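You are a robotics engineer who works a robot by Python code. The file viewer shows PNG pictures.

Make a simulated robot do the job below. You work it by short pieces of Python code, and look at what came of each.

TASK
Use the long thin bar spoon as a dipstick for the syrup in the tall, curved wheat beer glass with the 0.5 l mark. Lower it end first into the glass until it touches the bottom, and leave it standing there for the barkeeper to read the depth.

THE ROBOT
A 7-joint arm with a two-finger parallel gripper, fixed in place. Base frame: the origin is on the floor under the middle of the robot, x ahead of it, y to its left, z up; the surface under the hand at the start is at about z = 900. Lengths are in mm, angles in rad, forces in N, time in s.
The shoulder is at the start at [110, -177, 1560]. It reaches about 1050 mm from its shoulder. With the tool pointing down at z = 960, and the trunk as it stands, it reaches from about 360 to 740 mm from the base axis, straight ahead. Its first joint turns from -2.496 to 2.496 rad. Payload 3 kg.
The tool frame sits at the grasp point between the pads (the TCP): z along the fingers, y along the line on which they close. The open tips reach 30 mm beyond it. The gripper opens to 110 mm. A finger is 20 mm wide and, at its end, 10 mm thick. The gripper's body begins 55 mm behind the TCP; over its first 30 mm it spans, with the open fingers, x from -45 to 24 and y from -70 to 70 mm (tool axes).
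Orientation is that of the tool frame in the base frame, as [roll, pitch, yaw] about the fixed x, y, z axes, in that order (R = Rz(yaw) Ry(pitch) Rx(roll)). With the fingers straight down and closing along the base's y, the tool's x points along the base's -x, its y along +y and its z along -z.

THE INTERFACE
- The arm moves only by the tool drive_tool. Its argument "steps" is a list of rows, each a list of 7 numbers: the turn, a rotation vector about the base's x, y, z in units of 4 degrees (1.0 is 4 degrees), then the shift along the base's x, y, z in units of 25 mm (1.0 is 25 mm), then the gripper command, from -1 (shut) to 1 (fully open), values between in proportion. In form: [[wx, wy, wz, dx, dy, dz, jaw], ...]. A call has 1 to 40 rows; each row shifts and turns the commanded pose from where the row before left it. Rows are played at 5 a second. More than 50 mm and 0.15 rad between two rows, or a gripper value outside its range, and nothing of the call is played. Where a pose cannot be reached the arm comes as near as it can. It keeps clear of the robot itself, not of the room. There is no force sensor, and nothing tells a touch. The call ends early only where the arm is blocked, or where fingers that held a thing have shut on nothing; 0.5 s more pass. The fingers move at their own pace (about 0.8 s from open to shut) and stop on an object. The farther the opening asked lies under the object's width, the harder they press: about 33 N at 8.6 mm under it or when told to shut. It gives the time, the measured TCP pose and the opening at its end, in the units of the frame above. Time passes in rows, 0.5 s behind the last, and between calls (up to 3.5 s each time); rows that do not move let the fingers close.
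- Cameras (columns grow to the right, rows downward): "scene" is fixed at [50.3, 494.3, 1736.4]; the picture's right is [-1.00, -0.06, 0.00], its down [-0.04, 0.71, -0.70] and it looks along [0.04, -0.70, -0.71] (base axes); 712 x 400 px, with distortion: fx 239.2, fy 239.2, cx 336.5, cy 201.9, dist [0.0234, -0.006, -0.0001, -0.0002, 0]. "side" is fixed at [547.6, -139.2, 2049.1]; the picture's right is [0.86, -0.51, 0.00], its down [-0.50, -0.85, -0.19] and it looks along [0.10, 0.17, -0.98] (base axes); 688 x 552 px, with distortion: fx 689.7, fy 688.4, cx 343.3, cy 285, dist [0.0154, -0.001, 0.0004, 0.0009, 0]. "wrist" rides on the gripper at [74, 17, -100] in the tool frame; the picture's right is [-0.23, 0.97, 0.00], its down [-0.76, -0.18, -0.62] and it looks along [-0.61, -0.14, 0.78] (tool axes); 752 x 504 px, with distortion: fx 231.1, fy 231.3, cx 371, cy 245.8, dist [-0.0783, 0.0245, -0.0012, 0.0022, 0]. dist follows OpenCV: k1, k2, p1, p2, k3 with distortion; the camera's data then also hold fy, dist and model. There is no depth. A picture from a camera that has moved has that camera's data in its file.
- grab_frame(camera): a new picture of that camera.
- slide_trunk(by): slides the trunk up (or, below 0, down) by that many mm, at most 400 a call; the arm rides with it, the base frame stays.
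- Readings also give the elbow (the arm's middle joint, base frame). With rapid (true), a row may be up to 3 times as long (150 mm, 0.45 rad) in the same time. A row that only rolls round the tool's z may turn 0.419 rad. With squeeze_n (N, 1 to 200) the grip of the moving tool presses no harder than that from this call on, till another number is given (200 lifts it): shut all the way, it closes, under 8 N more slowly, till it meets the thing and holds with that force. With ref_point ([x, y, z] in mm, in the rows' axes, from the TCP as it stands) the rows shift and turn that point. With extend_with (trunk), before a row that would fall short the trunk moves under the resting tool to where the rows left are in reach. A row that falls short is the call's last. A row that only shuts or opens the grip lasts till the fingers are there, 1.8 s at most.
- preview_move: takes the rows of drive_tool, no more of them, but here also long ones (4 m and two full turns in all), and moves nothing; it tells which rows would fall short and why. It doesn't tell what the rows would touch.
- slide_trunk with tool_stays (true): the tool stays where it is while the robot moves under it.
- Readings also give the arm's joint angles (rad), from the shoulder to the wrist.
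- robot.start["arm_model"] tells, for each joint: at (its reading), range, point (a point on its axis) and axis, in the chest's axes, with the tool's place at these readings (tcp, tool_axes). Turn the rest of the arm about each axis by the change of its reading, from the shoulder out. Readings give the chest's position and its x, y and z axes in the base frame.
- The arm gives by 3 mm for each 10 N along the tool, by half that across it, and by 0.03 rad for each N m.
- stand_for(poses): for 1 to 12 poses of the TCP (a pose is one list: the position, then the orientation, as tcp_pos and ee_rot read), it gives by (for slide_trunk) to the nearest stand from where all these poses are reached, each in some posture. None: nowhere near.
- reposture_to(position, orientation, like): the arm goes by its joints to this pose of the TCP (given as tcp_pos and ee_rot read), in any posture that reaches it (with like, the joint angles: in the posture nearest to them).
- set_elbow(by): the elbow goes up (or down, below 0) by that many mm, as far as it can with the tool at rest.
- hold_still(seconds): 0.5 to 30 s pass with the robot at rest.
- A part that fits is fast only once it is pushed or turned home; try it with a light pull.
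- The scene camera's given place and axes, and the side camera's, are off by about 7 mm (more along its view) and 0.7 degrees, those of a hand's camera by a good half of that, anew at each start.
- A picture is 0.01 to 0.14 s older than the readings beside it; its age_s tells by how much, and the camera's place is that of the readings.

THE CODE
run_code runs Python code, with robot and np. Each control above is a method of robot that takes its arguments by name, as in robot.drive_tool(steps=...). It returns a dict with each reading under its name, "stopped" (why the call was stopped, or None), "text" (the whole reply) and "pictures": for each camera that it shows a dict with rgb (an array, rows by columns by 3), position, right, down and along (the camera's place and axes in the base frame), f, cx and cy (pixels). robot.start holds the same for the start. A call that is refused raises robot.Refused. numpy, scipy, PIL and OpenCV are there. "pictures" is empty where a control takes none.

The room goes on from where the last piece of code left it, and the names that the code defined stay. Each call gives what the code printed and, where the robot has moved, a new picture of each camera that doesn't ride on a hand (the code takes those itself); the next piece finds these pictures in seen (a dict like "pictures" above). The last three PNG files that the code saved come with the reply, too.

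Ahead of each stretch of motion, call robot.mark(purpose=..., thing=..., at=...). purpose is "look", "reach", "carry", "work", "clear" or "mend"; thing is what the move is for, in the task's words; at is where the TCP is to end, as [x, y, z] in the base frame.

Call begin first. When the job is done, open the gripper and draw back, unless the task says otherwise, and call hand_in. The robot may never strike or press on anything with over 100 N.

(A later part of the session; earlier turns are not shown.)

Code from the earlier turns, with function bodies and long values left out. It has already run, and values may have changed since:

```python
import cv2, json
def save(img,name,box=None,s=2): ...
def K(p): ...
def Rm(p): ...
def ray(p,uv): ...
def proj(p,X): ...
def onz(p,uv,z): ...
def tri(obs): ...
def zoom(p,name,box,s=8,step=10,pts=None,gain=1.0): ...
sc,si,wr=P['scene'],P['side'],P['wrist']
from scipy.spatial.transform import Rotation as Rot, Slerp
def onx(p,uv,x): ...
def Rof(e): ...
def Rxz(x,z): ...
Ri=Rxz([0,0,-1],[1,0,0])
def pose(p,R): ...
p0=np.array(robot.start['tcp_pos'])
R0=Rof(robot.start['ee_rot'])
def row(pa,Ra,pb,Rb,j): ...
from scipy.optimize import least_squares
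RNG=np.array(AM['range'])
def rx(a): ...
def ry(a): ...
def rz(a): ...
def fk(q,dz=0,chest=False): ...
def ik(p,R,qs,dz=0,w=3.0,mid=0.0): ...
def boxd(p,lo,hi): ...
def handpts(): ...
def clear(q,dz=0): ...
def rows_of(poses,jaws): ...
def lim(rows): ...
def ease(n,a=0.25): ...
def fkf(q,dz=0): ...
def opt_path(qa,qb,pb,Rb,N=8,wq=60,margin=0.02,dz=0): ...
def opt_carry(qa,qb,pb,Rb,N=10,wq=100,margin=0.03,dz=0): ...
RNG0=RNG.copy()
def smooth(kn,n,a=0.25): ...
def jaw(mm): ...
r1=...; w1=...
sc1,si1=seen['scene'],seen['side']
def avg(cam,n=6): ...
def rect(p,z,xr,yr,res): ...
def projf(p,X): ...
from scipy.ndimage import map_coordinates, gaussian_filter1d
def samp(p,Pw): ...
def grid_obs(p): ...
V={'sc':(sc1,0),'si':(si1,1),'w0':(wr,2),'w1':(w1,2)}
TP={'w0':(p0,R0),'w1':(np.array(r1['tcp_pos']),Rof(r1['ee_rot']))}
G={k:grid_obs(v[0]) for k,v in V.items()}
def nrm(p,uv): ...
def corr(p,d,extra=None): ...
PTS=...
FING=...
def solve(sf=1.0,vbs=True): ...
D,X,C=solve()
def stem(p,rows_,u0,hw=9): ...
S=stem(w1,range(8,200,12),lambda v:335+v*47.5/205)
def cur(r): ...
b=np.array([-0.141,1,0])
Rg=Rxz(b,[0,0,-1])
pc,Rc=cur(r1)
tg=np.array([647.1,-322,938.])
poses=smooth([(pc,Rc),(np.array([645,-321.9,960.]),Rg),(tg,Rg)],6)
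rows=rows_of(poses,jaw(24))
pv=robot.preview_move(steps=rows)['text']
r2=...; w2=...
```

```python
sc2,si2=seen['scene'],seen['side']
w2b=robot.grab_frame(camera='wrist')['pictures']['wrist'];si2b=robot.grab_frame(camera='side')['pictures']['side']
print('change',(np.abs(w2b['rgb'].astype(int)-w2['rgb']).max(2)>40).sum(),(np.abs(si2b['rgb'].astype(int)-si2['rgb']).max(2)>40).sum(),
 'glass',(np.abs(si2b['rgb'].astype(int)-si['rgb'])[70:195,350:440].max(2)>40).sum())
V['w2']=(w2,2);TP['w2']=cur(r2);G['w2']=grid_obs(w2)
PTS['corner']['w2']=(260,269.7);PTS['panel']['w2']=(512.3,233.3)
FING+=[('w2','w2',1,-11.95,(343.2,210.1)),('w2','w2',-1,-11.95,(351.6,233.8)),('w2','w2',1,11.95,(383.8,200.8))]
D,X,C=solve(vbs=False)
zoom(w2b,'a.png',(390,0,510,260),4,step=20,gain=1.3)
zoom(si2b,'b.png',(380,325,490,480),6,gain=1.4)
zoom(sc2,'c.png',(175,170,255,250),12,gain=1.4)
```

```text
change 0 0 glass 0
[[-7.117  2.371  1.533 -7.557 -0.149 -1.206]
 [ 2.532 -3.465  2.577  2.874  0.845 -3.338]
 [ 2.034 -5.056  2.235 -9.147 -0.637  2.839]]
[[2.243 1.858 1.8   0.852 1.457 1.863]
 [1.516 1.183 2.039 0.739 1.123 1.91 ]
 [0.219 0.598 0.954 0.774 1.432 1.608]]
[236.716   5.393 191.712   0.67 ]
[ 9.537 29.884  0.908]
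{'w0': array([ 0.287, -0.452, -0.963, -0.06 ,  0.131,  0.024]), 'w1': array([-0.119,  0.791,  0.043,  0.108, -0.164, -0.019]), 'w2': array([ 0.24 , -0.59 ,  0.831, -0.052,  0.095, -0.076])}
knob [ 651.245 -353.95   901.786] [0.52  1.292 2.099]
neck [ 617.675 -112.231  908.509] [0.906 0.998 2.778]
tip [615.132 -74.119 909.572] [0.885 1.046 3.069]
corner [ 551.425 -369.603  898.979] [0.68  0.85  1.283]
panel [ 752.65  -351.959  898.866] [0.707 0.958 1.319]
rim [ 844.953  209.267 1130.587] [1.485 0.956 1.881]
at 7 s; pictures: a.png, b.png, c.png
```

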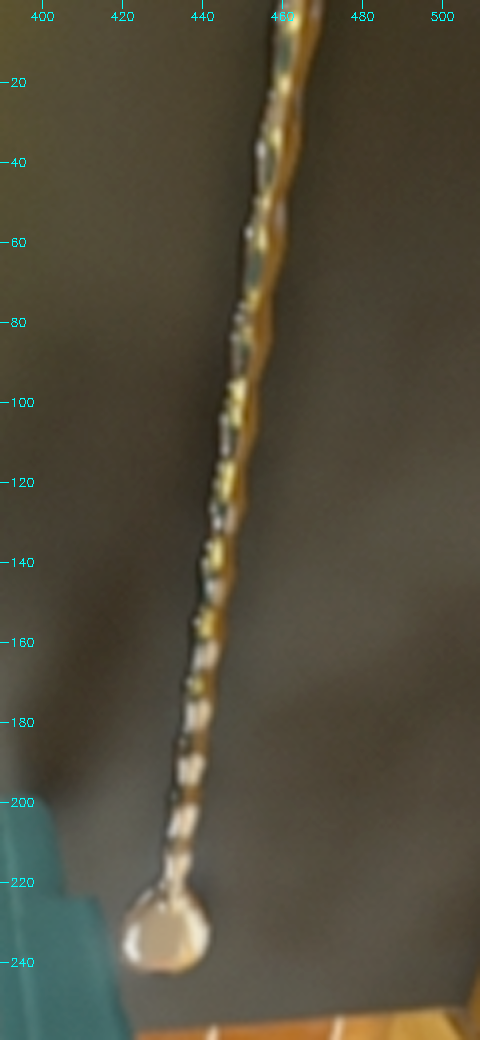

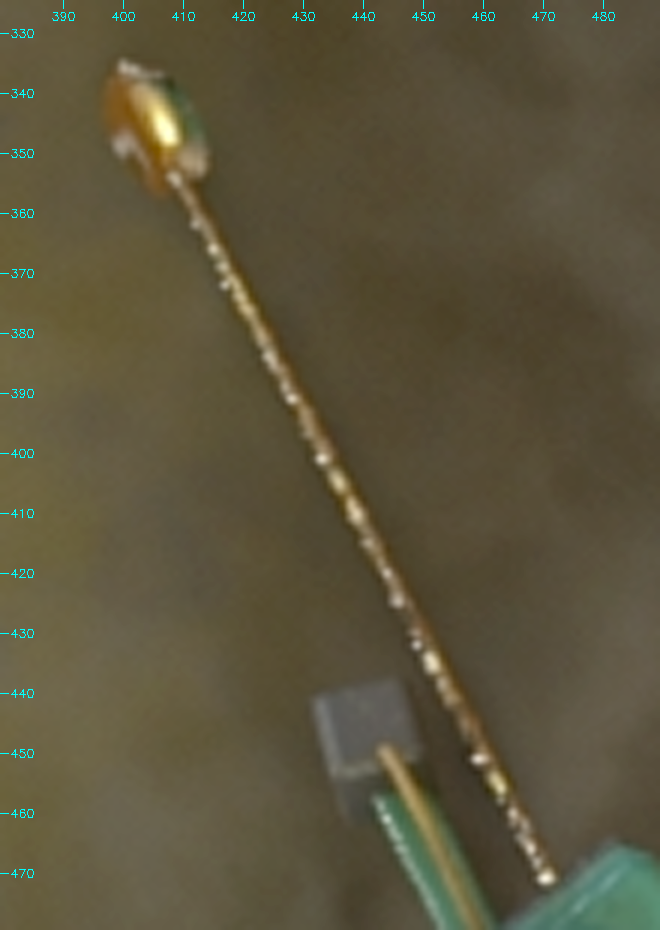

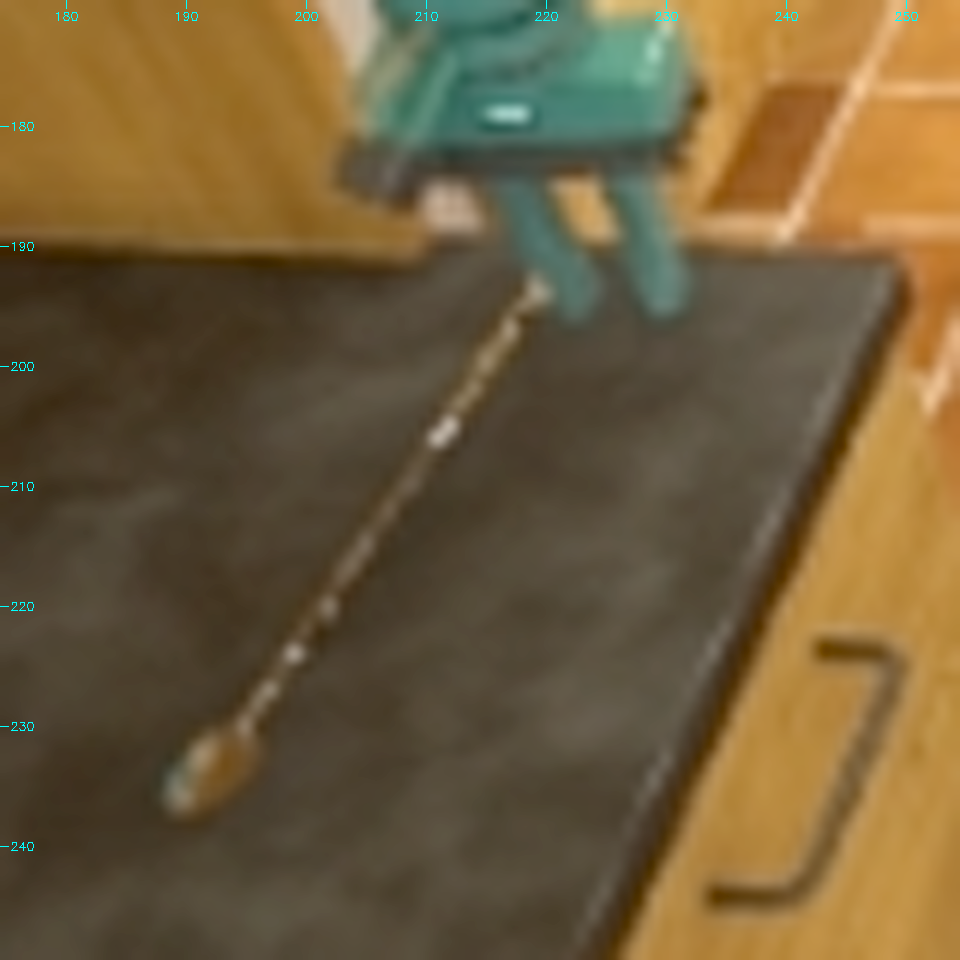

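```python
S=[(464,3),(461.5,20),(459,40),(456,60),(453,80),(450,100),(447.2,120),(444.2,140),(441.3,160),(438.5,180),(435.8,200),(433.3,218)]
for z in (901,903,905):
    Q=np.array([onz(C['w2'],uv,z) for uv in S]);c=np.polyfit(Q[:,1],Q[:,0],1);print(z,c,np.degrees(np.arctan(c[0])),np.polyval(c,-305),'knob',onz(C['w2'],(431,233),z),onz(C['w2'],(430,242.5),z))
print('tip',onz(C['si'],(398.5,335),909),'neck',onz(C['si'],(408.5,354),907),onz(C['si'],(470.5,471),903))
# hand outline from the first side picture, in tool axes
def totool(P_,p,R): return R.inv().apply(P_-p)
for nm,uv,zs in [('body corner top',(332.5,198),(-100,-95)),('rail',(334,214),(-65,-55)),('dark box',(332,159),(-85,-70,-100)),('dark box2',(324,145),(-85,-70)),('carriage',(332,232),(-50,-40))]:
    print(nm,[totool(onz(C['si'],uv,p0[2]-z),p0,R0).round() for z in zs])
p2,R2=cur(r2)
def ony(p,uv,y):
    o,d=ray(p,uv); return o+d*(y-o[1])/d[1]
print('panel front edge',[ony(C['sc'],uv,-352).round() for uv in [(209.8,191.4),(166,103),(140,52)]])
zoom(si2b,'a.png',(380,430,580,552),6,gain=1.4)
zoom(sc2,'b.png',(0,0,300,220),5,step=20,gain=1.2)
```

```text
901 [  0.059 711.331] 3.3986336153545857 693.2177192796743 knob [ 691.077 -344.23   901.   ] [ 690.916 -352.906  901.   ]
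903 [  0.059 710.735] 3.398633615354588 692.6216738549003 knob [ 690.568 -342.727  903.   ] [ 690.409 -351.274  903.   ]
905 [  0.059 710.139] 3.3986336153546066 692.0256284301262 knob [ 690.058 -341.225  905.   ] [ 689.902 -349.641  905.   ]
tip [703.575 -61.771 909.   ] neck [701.759 -96.988 907.   ] [ 690.445 -307.037  903.   ]
body corner top [array([ -21.,  -53., -100.]), array([-22., -52., -95.])]
rail [array([-19., -58., -65.]), array([-21., -55., -55.])]
dark box [array([-43., -14., -85.]), array([-46.,  -8., -70.]), array([ -40.,  -19., -100.])]
dark box2 [array([-43.,   3., -85.]), array([-46.,   9., -70.])]
carriage [array([-10., -69., -50.]), array([-11., -67., -40.])]
panel front edge [array([ 750., -352.,  898.]), array([ 740., -352., 1346.]), array([ 738., -352., 1509.])]
at 7 s; pictures: a.png, b.png
```

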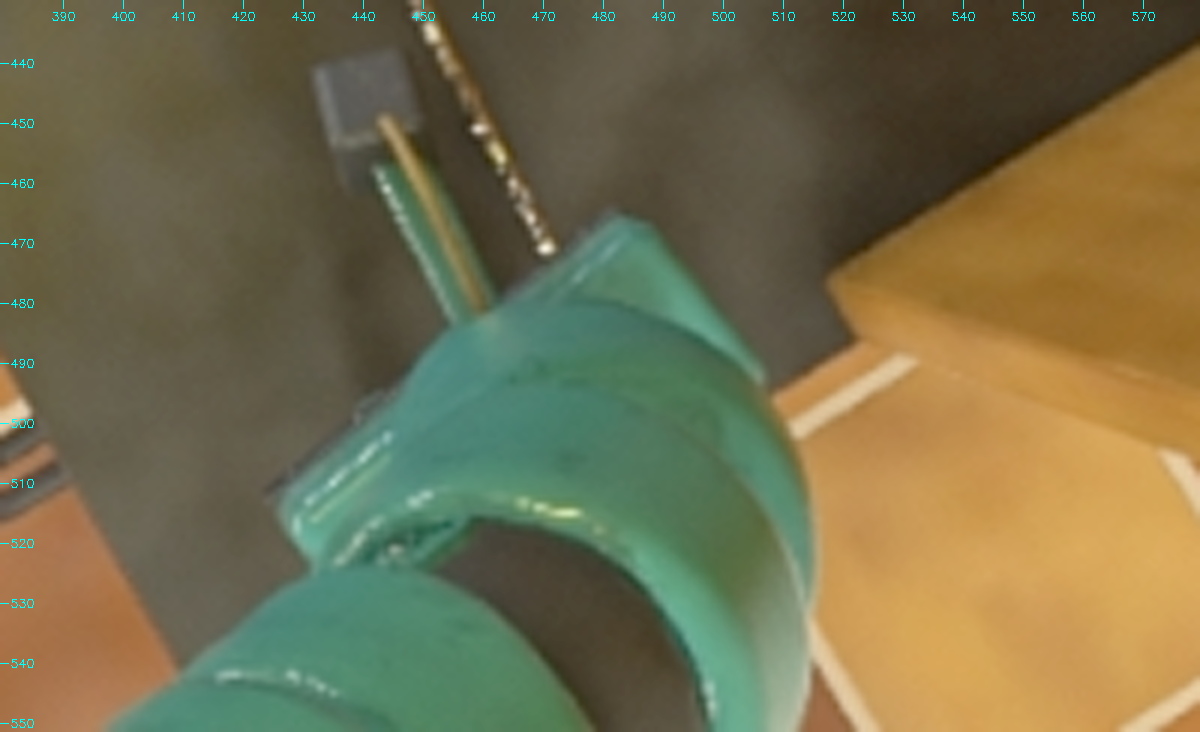

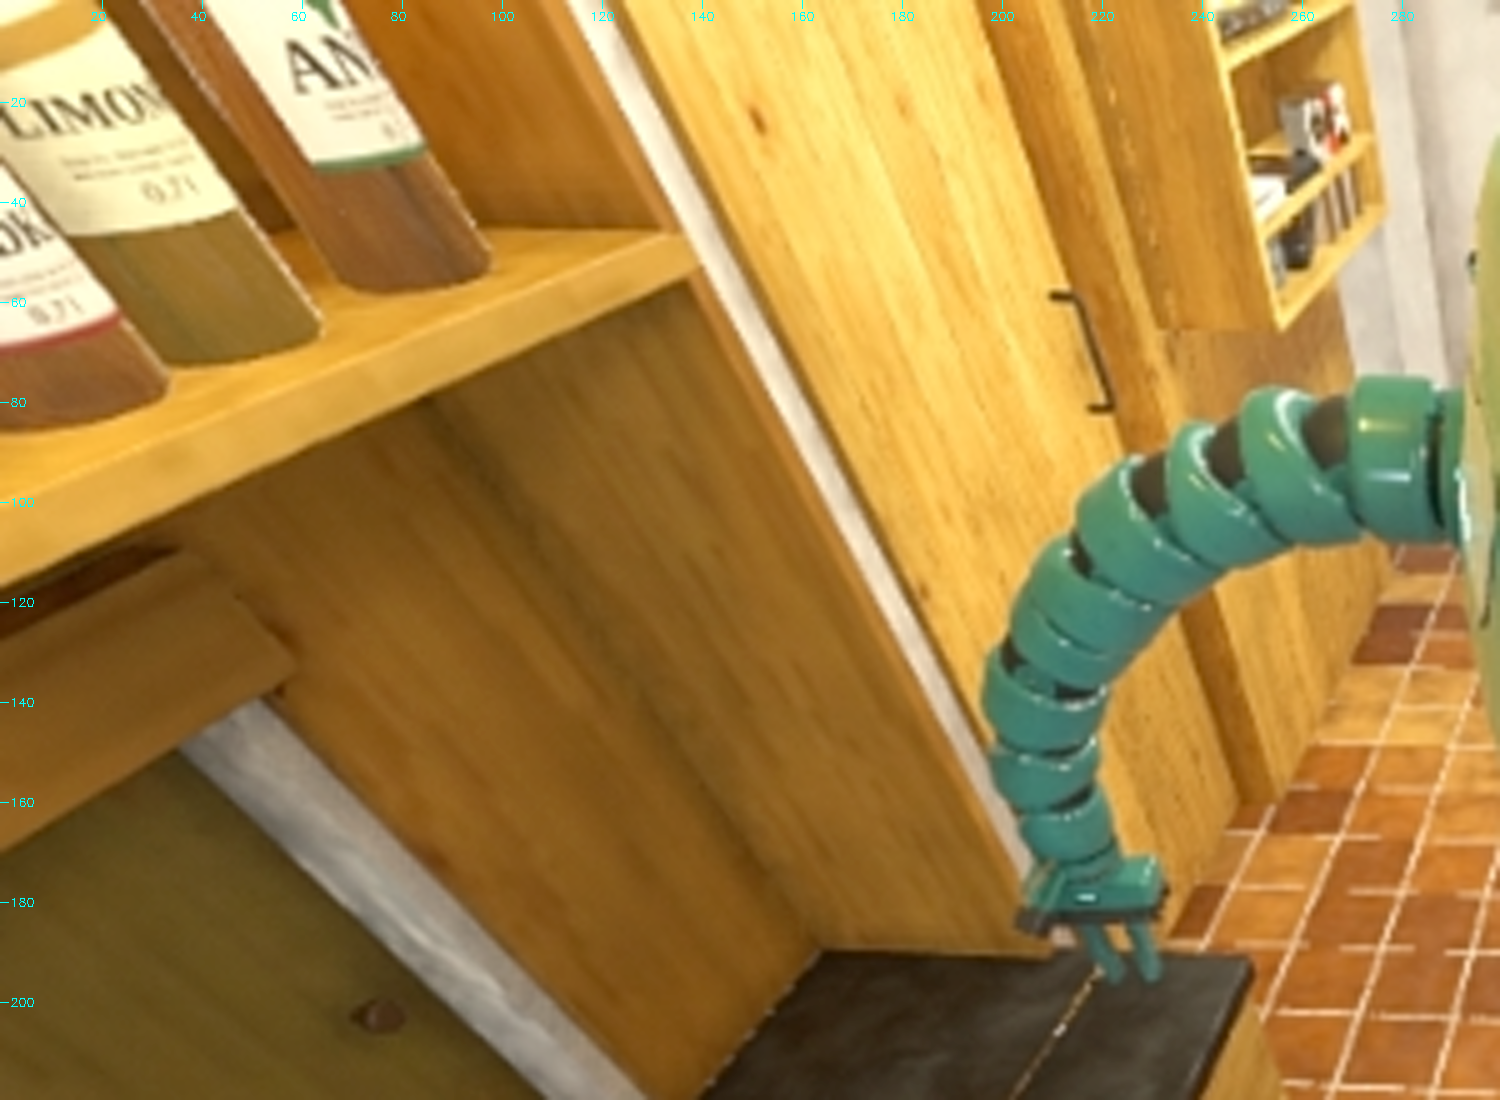

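```python
b=np.array([0.056,1,0]);Rg=Rxz(b,[0,0,-1])
pc,Rc=cur(r2);tg=np.array([692.4,-311,934.])
sl=Slerp([0,1],Rot.concatenate([Rc,Rg]))
poses=smooth([(pc,Rc),(np.array([664,-316,946.]),sl(.45)),(np.array([686,-311.5,944.]),sl(.92)),(tg,Rg)],7)
rows=rows_of(poses,jaw(24))
pv=robot.preview_move(steps=rows)['text'];print(pv,[p.round(1) for p,_ in poses])
if pv.startswith('every'):
    robot.mark(purpose='reach',thing='bar spoon',at=[692.4,-311,930])
    r3=robot.drive_tool(steps=rows);print(r3['text'])
    w3=robot.grab_frame(camera='wrist')['pictures']['wrist']
    c3=corr(w3,D[2]);p3,R3=cur(r3);print(Rg.as_euler('xyz'))
    line=R3.apply([[x,0,p3[2]-902.5] for x in range(-40,110,10)])+p3
    zoom(w3,'a.png',(230,0,520,300),4,step=20,gain=1.3,pts=projf(c3,line))
```

```text
every row is in reach [array([ 647.1, -321.5,  940.2]), array([ 649.3, -320.7,  941. ]), array([ 656.1, -318.4,  943.5]), array([ 664.9, -315.7,  946.3]), array([ 674.8, -313.4,  948.2]), array([ 684.1, -311.7,  945.6]), array([ 690.5, -311.1,  937.5]), array([ 692.4, -311. ,  934. ])]
time: 8.8
tcp_pos: [691.4, -312.1, 934.5]
ee_rot: [-3.138, -0.003, 1.516]
opening: 23.9
joint angles: [0.752, 0.517, -0.368, -0.154, -0.017, -0.314, 1.62]
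elbow: [531.3, -308.9, 1317.4]
joints allow a turn about the tool's z of: [1.571, -4.538]
trunk travel left (down, up): [-867.0, 23.0]
chest position: [2.9, -3.9, 1475.5]
chest axes: [[1.0, 0.0, -0.0022], [0.0, 1.0, 0.0021], [0.0022, -0.0021, 1.0]]
[3.142 0.    1.515]
at 9 s; pictures: scene, side, a.png
```

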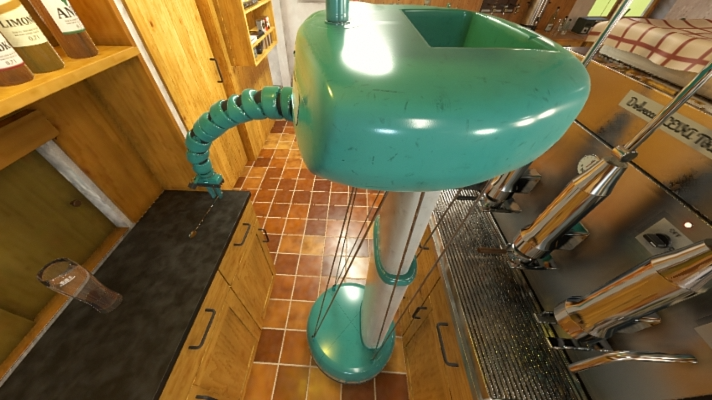

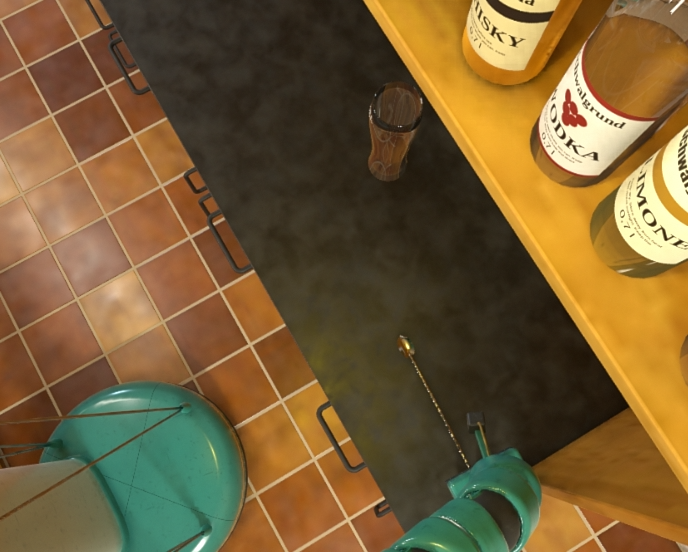

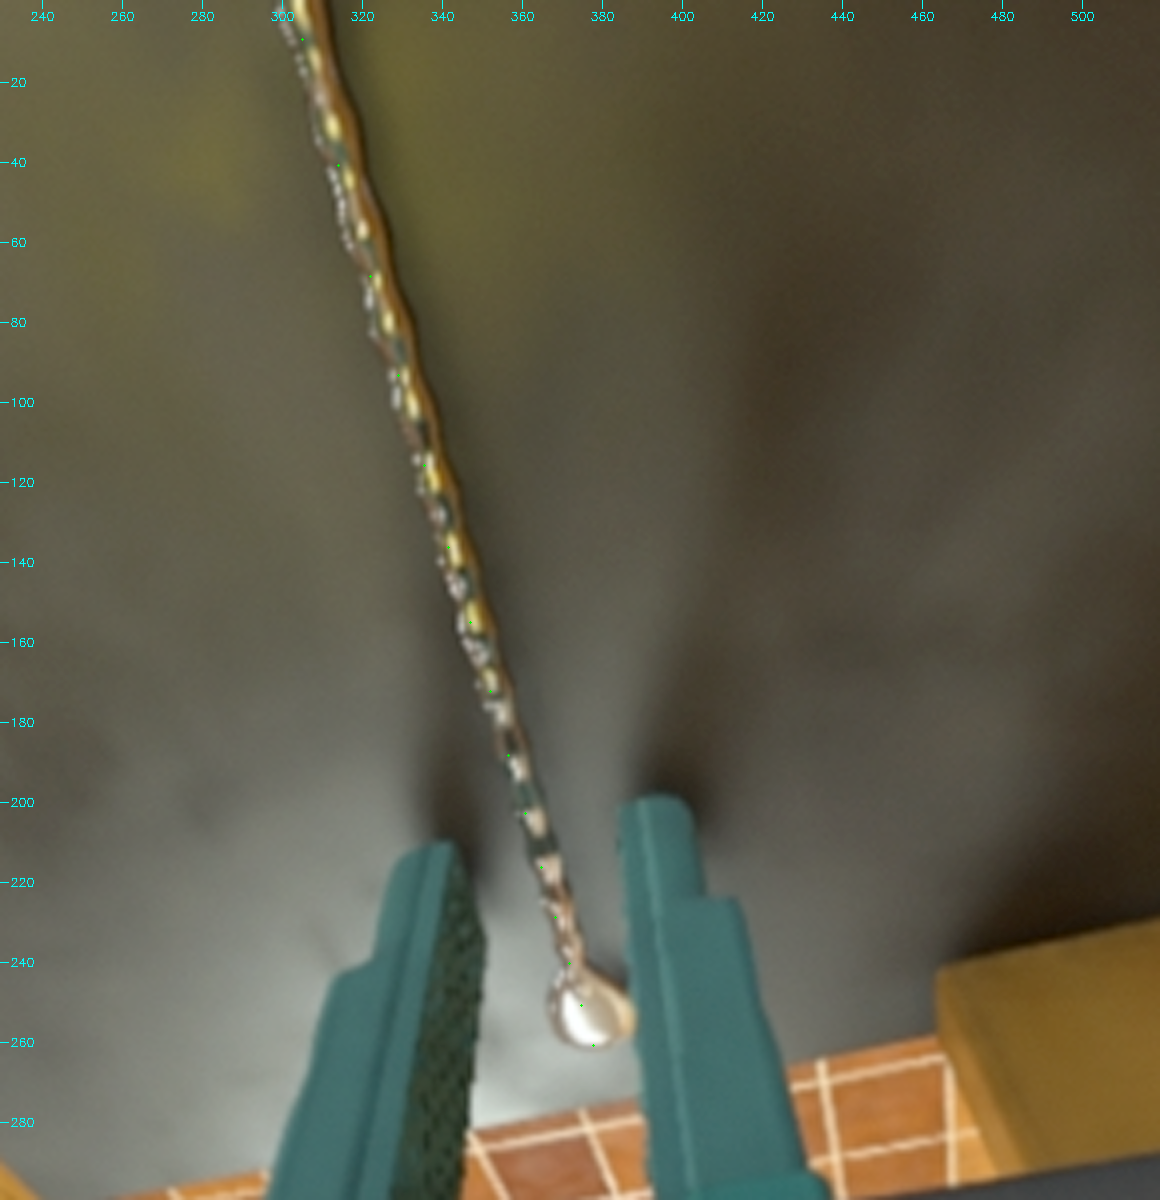

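```python
V['w3']=(w3,2);TP['w3']=cur(r3);G['w3']=grid_obs(w3)
print(projf(c3,X['corner']),projf(c3,X['panel']))
S3=stem(w3,range(8,236,8),lambda v:304+v*68/240,hw=12)
S2=stem(w2b,range(8,216,8),lambda v:464.3-v*31/218,hw=11)
def plane(c,S):
    d=np.array([ray(c,uv)[1] for uv in S]);n=np.linalg.svd(d)[2][-1];return n,n@c['position']
for ca,cb in [(corr(w2,D[2]),c3)]:
    n2,d2=plane(ca,S2);n3,d3=plane(cb,S3)
    for y in(-340,-311,-280,-250):print(np.linalg.solve([n2,n3,[0,1,0]],[d2,d3,y]))
    print(tri([(ca,(431,233)),(cb,(377.5,251.5))]),tri([(ca,(512.3,233.3)),(cb,(463.6,241.3))]))
zoom(w3,'a.png',(130,270,240,340),10)
```

```text
[[241.522 301.044]] [[463.017 239.3  ]]
[ 690.108 -340.     904.03 ]
[ 691.912 -311.     903.79 ]
[ 693.841 -280.     903.535]
[ 695.707 -250.     903.287]
(array([ 690.973, -344.35 ,  900.92 ]), [0.1, 0.1]) (array([ 752.634, -352.629,  899.408]), [0.6, 0.6])
at 9 s; pictures: a.png
```

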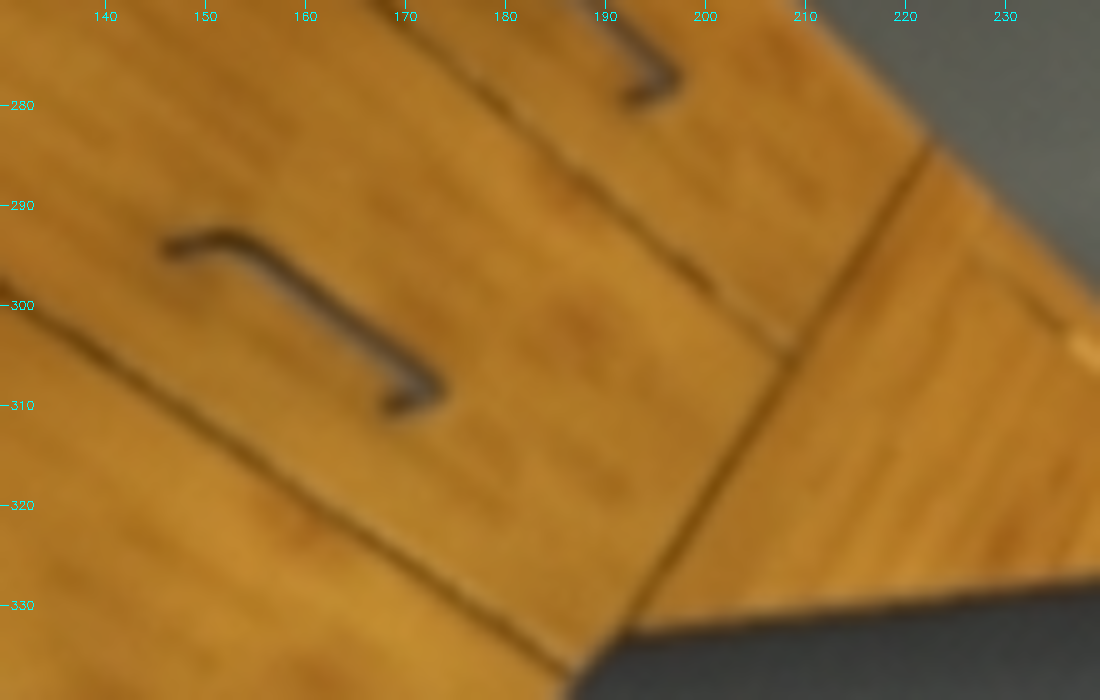

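```python
robot.mark(purpose='reach',thing='bar spoon',at=[691.8,-312,929.8])
r4=robot.drive_tool(steps=[[0,0,0,0.3/25,0,-3/25,jaw(18)],[0,0,0,0.1/25,0,-1.8/25,jaw(14)]]);print(r4['text'][:110])
if r4['tcp_pos'][2]<930.9:
    r5=robot.drive_tool(steps=[[0,0,0,0,0,0,-1]]);print(r5['text'])
w5=robot.grab_frame(camera='wrist')['pictures']['wrist']
zoom(w5,'a.png',(230,0,520,300),4,step=20,gain=1.3)
```

```text
time: 9.7
tcp_pos: [693.1, -312.1, 929.9]
ee_rot: [-3.138, -0.005, 1.516]
opening: 14.2
joint angles: [0.744, 
time: 10.5
tcp_pos: [693.0, -312.3, 929.7]
ee_rot: [-3.137, -0.005, 1.516]
opening: 2.9
joint angles: [0.744, 0.51, -0.36, -0.147, -0.033, -0.318, 1.618]
elbow: [532.8, -309.6, 1314.0]
joints allow a turn about the tool's z of: [1.571, -4.538]
trunk travel left (down, up): [-867.0, 23.0]
chest position: [2.9, -3.9, 1475.5]
chest axes: [[1.0, 0.0, -0.0022], [0.0, 1.0, 0.002], [0.0022, -0.002, 1.0]]
at 11 s; pictures: scene, side, a.png
```

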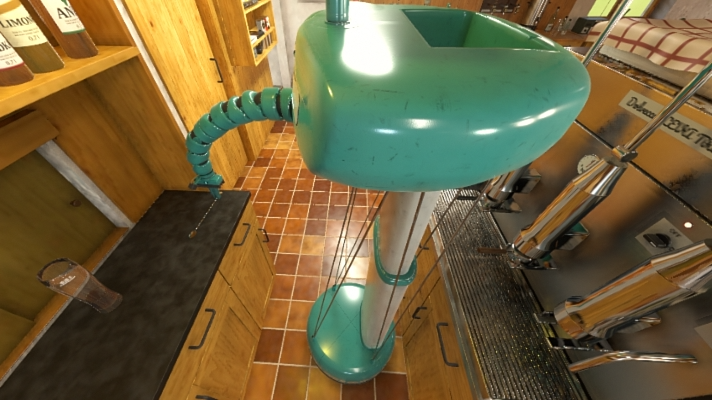

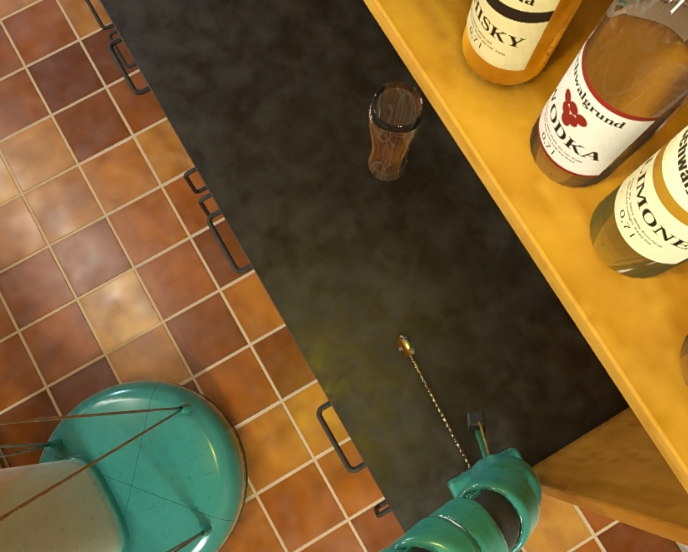

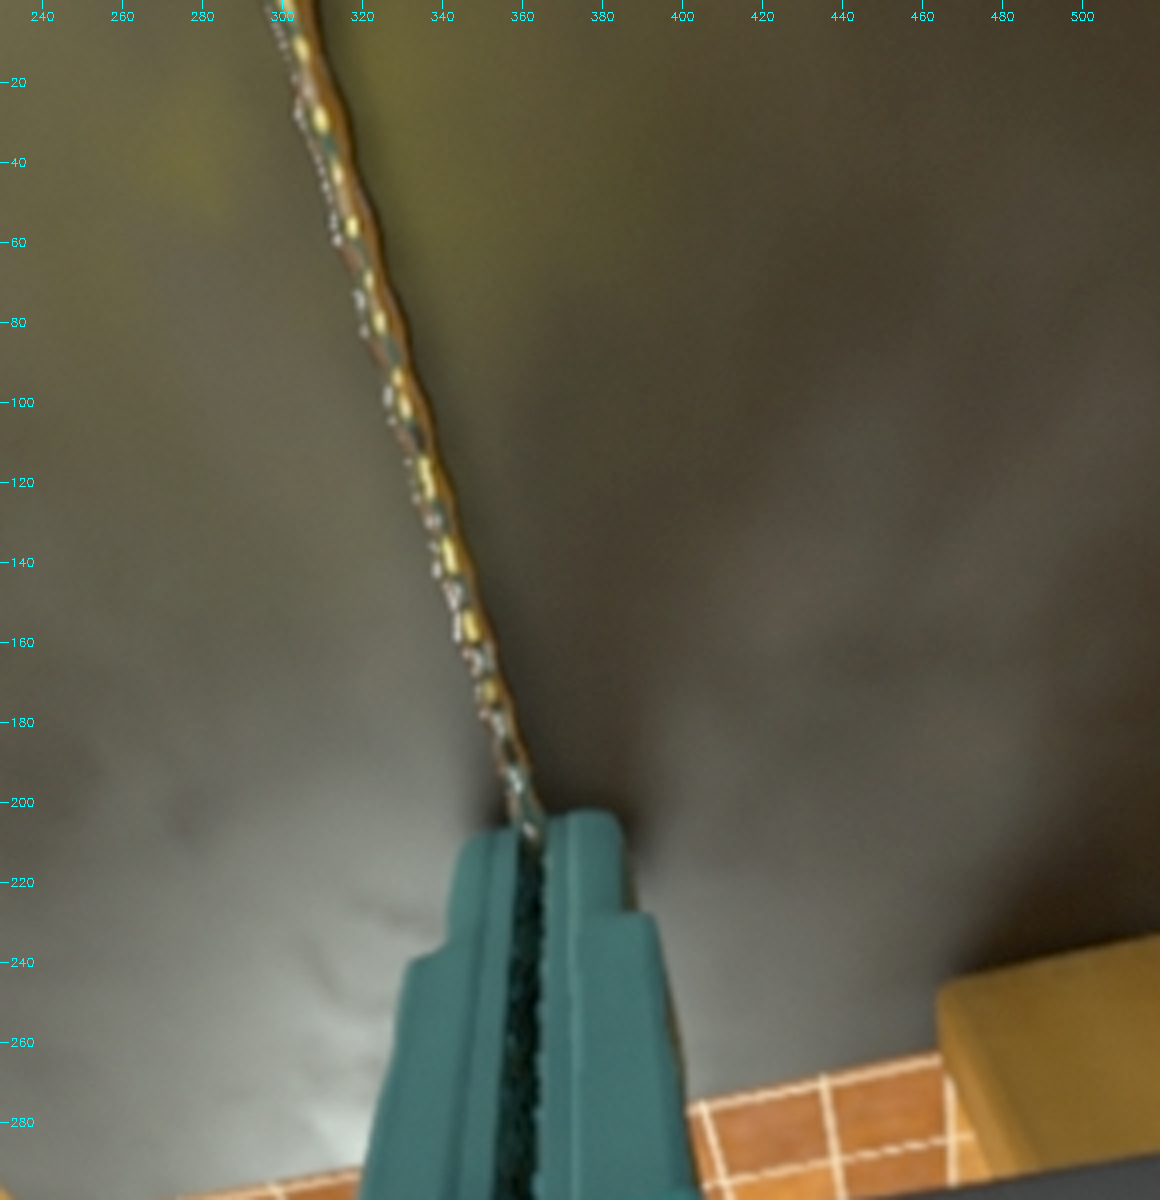

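```python
scA=avg('scene');siA=avg('side')
def circ(c,r,z,n=48):
    t=np.linspace(0,2*np.pi,n,endpoint=False);return np.c_[c[0]+r*np.cos(t),c[1]+r*np.sin(t),np.full(n,z)]
gc=np.array([845,209.3])
M=np.vstack([circ(gc,32,1131),circ(gc,33,899.5)])
zoom(scA,'a.png',(25,245,135,325),10,gain=1.4,pts=projf(C['sc'],M))
zoom(siA,'b.png',(350,70,440,195),8,gain=1.4,pts=projf(C['si'],M))
zoom(wr,'c.png',(405,175,500,290),8,gain=1.4,pts=projf(C['w0'],M))
print('shelf',[onx(C['sc'],uv,745).round() for uv in [(0,101),(0,116.5),(136,46),(140,53)]],onz(C['si'],(363,0),1528),onz(C['si'],(688,492),1528))
print('lintel',[ (onx(C['sc'],uv,960).round()) for uv in [(37,109),(59,133),(0,170)]])
```

```text
shelf [array([ 745.,   59., 1527.]), array([ 745.,   80., 1505.]), array([ 745., -357., 1525.]), array([ 745., -359., 1505.])] [ 740.898  153.273 1528.   ] [ 742.163 -304.908 1528.   ]
lintel [array([ 960., -135., 1414.]), array([ 960., -135., 1338.]), array([ 960.,   46., 1335.])]
at 11 s; pictures: a.png, b.png, c.png
```

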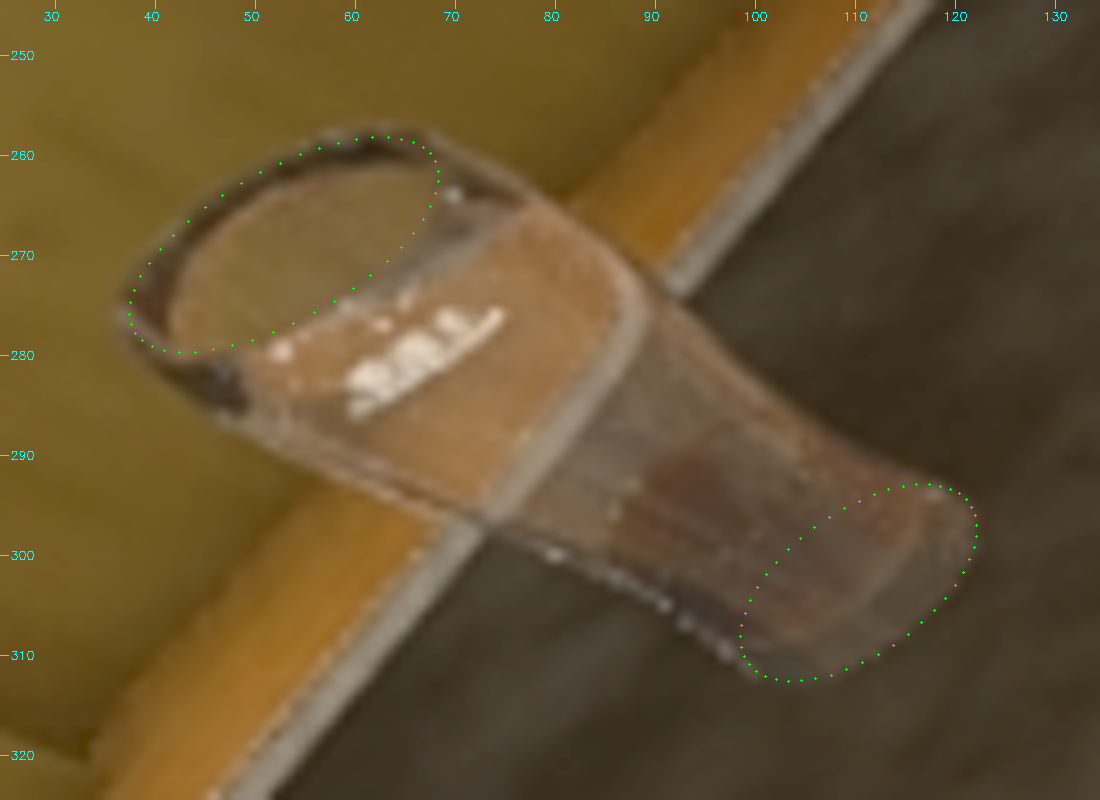

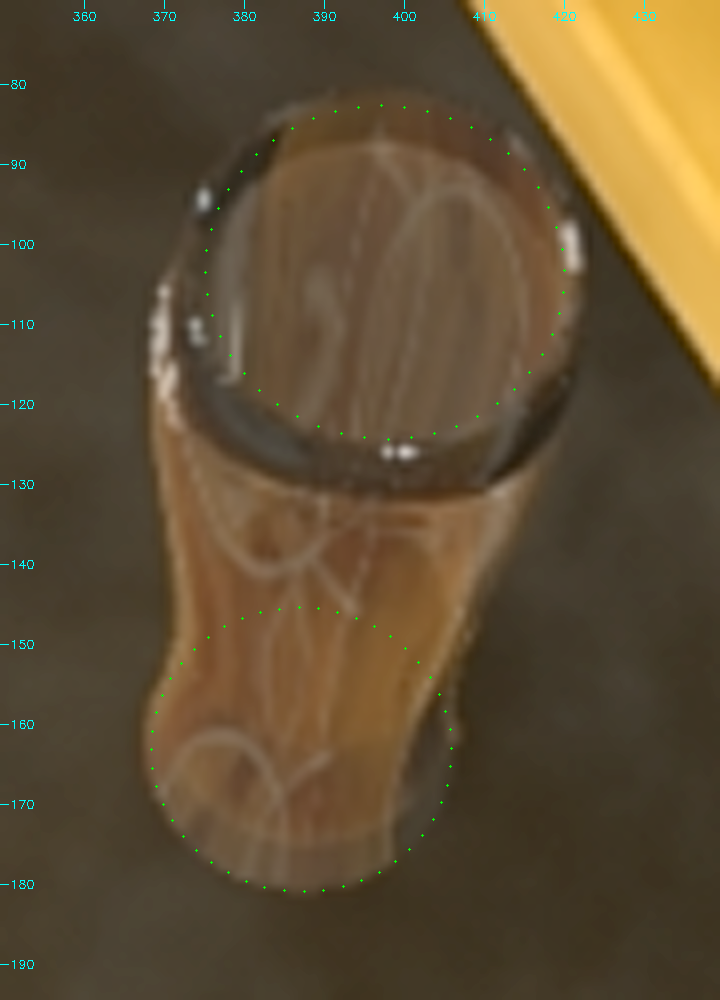

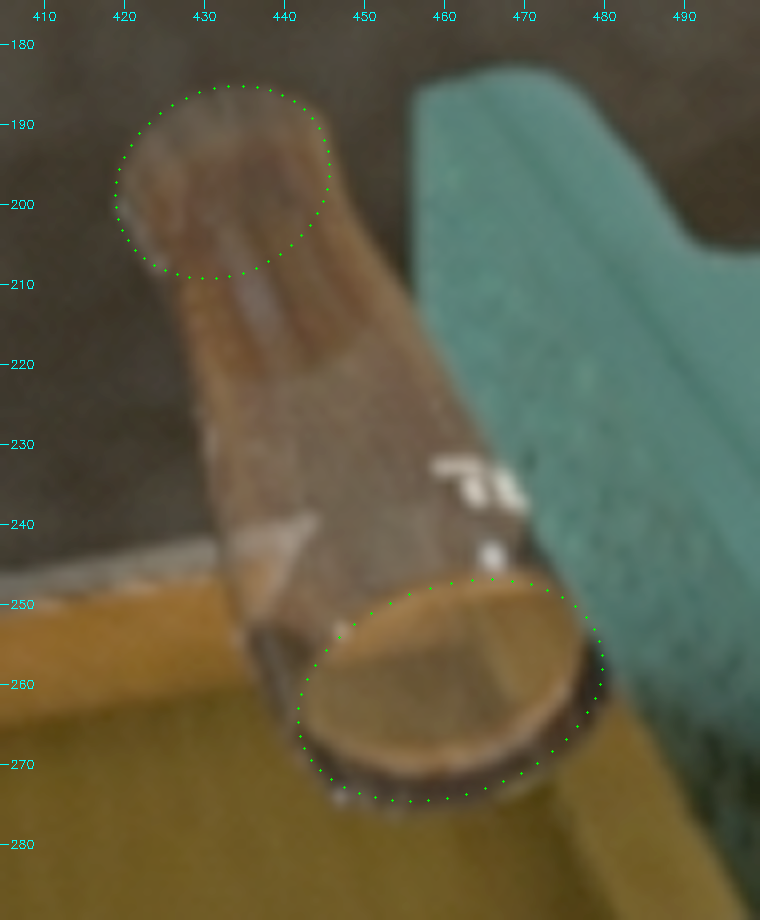

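```python
OBS={'shelf':([740,-380,1503],[1100,900,1900]),'panel':([749,-375,900],[1100,-352,2000]),'counter':([550,-370,0],[1100,1200,900]),'glass':([803,167,900],[887,252,1132])}
HP=np.array([[x,y,z] for x in(-24,24) for y in(-58,-30,0,30,58) for z in(-55,-100)]+[[-46,y,z] for y in(-15,30) for z in(-60,-100)]+[[x,y,z] for x in(60,95) for y in(0,35) for z in(-90,-125)]+[[x,y,30] for x in(-10,10) for y in(-14,14)],float)
SP=np.array([[x,0,26.] for x in np.linspace(-40,250,11)])
p5,R5=cur(r5);q5=np.array(r5['joint angles'])
plift=p5+[2,14,40];ql,e=ik(plift,R5,q5);print(ql,e)
pov=np.array([821,209.5,1407.])
def check(poses,q):
    out=[]
    for p,R in poses:
        q,e=ik(p-[4,-2,-1],R,q,w=1.0);_,_,pts=fk(q);h=R.apply(HP)+p;s=R.apply(SP)+p;hs=np.vstack([h,s])
        out.append([*p,*s[-1],e,boxd(pts[4:-1],*OBS['shelf']).min()-50,boxd(hs,*OBS['shelf']).min(),min(boxd(pts[4:-1],*OBS['panel']).min()-50,boxd(hs,*OBS['panel']).min()),boxd(hs,*OBS['glass']).min(),hs[:,0].max()])
    return np.array(out),q
CP={}
for q2min in (0.2,0.35,0.42):
    RNG[1,0]=q2min-0.03
    qb,e=ik(pov,Ri,np.array([0.05,0.45,-0.55,0.1,-1.6,-0.35,1.3]))
    Q=opt_carry(ql,qb,pov,Ri,margin=0.04);RNG[:]=RNG0
    kn=[(plift,R5)]+[(fk(q)[0],Rot.from_matrix(fk(q)[1])) for q in Q[1:-1]]+[(pov,Ri)];CP[q2min]=kn
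    print(q2min,Q[-1]);print(check(kn,ql)[0].round().astype(int))
    print(robot.preview_move(steps=rows_of([(p5,R5)]+smooth(kn,26)+[(pov-[0,0,120],Ri),(pov-[0,0,245],Ri),(pov-[90,0,245],Ri)],-1))['text'])
```

```text
[ 0.78   0.545 -0.413 -0.159  0.063 -0.327  1.635] 0.009583704551223583
0.2 [ 0.14   0.451 -0.586  0.082 -1.619 -0.331  1.285]
[[ 695 -298  970  709  -49  945    0  195  408   26  235  755]
 [ 723 -249 1011  700   -6  952    0  159  376   64  201  781]
 [ 748 -199 1053  695   28  959    0  131  340  109  176  803]
 [ 769 -149 1096  694   54  968    0  114  295  160  157  817]
 [ 787 -100 1140  700   73  980    0  110  252  211  140  826]
 [ 802  -50 1185  711   87  995    0  107  212  265  122  832]
 [ 814   -2 1229  730   97 1014    0  110  175  320  102  847]
 [ 824   46 1274  755  104 1040    0  107  141  366   79  858]
 [ 830   92 1320  786  112 1073    0   97  110  402   58  865]
 [ 834  138 1365  823  121 1114    1   77   79  406   46  867]
 [ 821  210 1407  847  210 1157    6   59   50  410   25  851]]
every row is in reach
0.35 [ 0.138  0.45  -0.585  0.084 -1.62  -0.33   1.281]
[[ 695 -298  970  709  -49  945    0  195  408   26  235  755]
 [ 724 -249 1009  700   -6  950    0  160  377   63  201  782]
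 [ 749 -199 1051  695   27  955    0  133  342  109  177  804]
 [ 770 -149 1094  695   53  964    0  117  297  160  158  818]
 [ 788 -100 1138  700   71  976    0  112  254  212  140  827]
 [ 805  -52 1182  714   84  991    0  109  214  264  122  834]
 [ 817   -4 1227  732   94 1012    0  111  177  318  102  850]
 [ 827   43 1273  758  101 1038    0  108  143  363   80  861]
 [ 832   90 1318  789  110 1072    0   98  111  401   59  867]
 [ 835  137 1364  824  121 1114    1   76   79  405   46  868]
 [ 821  210 1407  847  210 1157    6   59   50  410   25  851]]
every row is in reach
0.42 [ 0.14   0.451 -0.586  0.082 -1.619 -0.331  1.285]
[[ 695 -298  970  709  -49  945    0  195  408   26  235  755]
 [ 723 -249 1011  700   -6  952    0  159  376   64  201  781]
 [ 748 -199 1053  695   28  960    0  130  340  109  176  803]
 [ 769 -149 1097  694   54  969    0  113  294  160  157  817]
 [ 786 -100 1141  699   73  980    0  109  251  211  140  826]
 [ 802  -51 1185  711   87  995    0  106  211  265  122  831]
 [ 814   -2 1230  729   97 1015    0  110  174  319  102  847]
 [ 823   46 1275  754  105 1040    0  107  141  367   79  857]
 [ 830   93 1320  785  112 1073    0   97  110  402   58  864]
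 [ 833  138 1365  823  121 1114    1   77   79  406   46  867]
 [ 821  210 1407  847  210 1157    6   59   50  410   25  851]]
every row is in reach
at 11 s; pictures: scene, side
```

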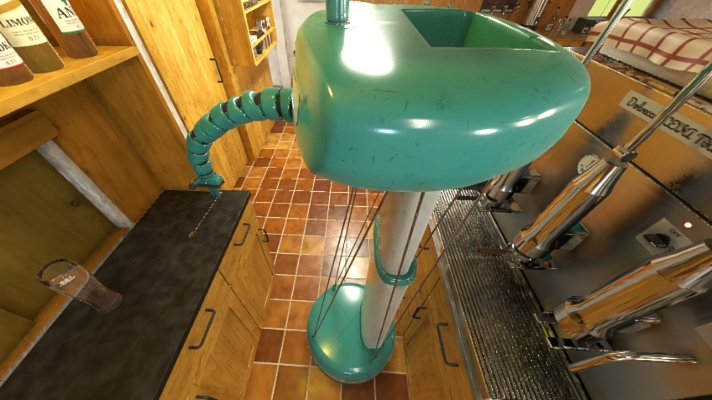

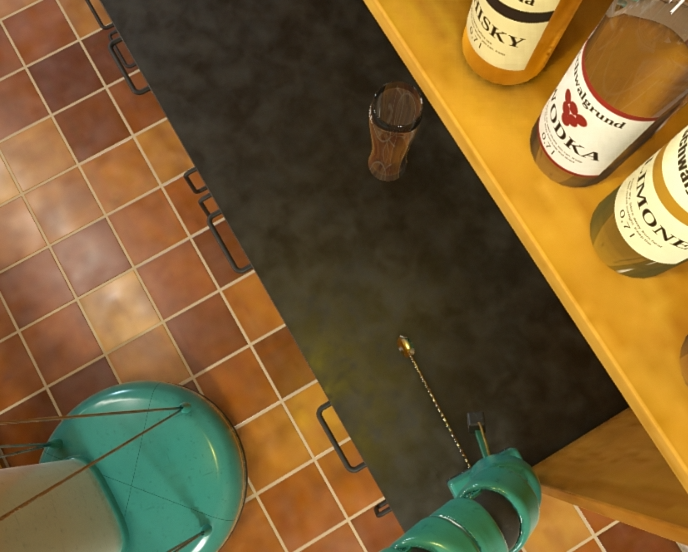

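```python
robot.mark(purpose='carry',thing='bar spoon',at=pov.tolist())
poses=[(p5+(plift-p5)*t,R5) for t in ease(5,.4)]
r6=robot.drive_tool(steps=rows_of(poses,-1));print(r6['text'])
w6=robot.grab_frame(camera='wrist')['pictures']['wrist']
p6,R6=cur(r6)
zoom(w6,'a.png',(230,0,520,300),4,step=20,gain=1.3)
s6=robot.grab_frame(camera='scene')['pictures']['scene'];d6=robot.grab_frame(camera='side')['pictures']['side']
zoom(s6,'b.png',(165,160,245,250),12,gain=1.4,pts=projf(C['sc'],R6.apply(SP)+p6))
zoom(d6,'c.png',(380,315,490,480),6,gain=1.4,pts=projf(C['si'],R6.apply(SP)+p6))
```

```text
time: 11.8
tcp_pos: [694.4, -297.3, 969.2]
ee_rot: [-3.141, 0.001, 1.516]
opening: 2.9
joint angles: [0.778, 0.557, -0.424, -0.175, 0.093, -0.314, 1.639]
elbow: [534.8, -298.2, 1355.5]
joints allow a turn about the tool's z of: [1.571, -4.712]
trunk travel left (down, up): [-867.0, 23.0]
chest position: [2.9, -3.8, 1475.5]
chest axes: [[1.0, 0.0, -0.0022], [0.0, 1.0, 0.002], [0.0022, -0.002, 1.0]]
at 12 s; pictures: scene, side, a.png, b.png, c.png
```

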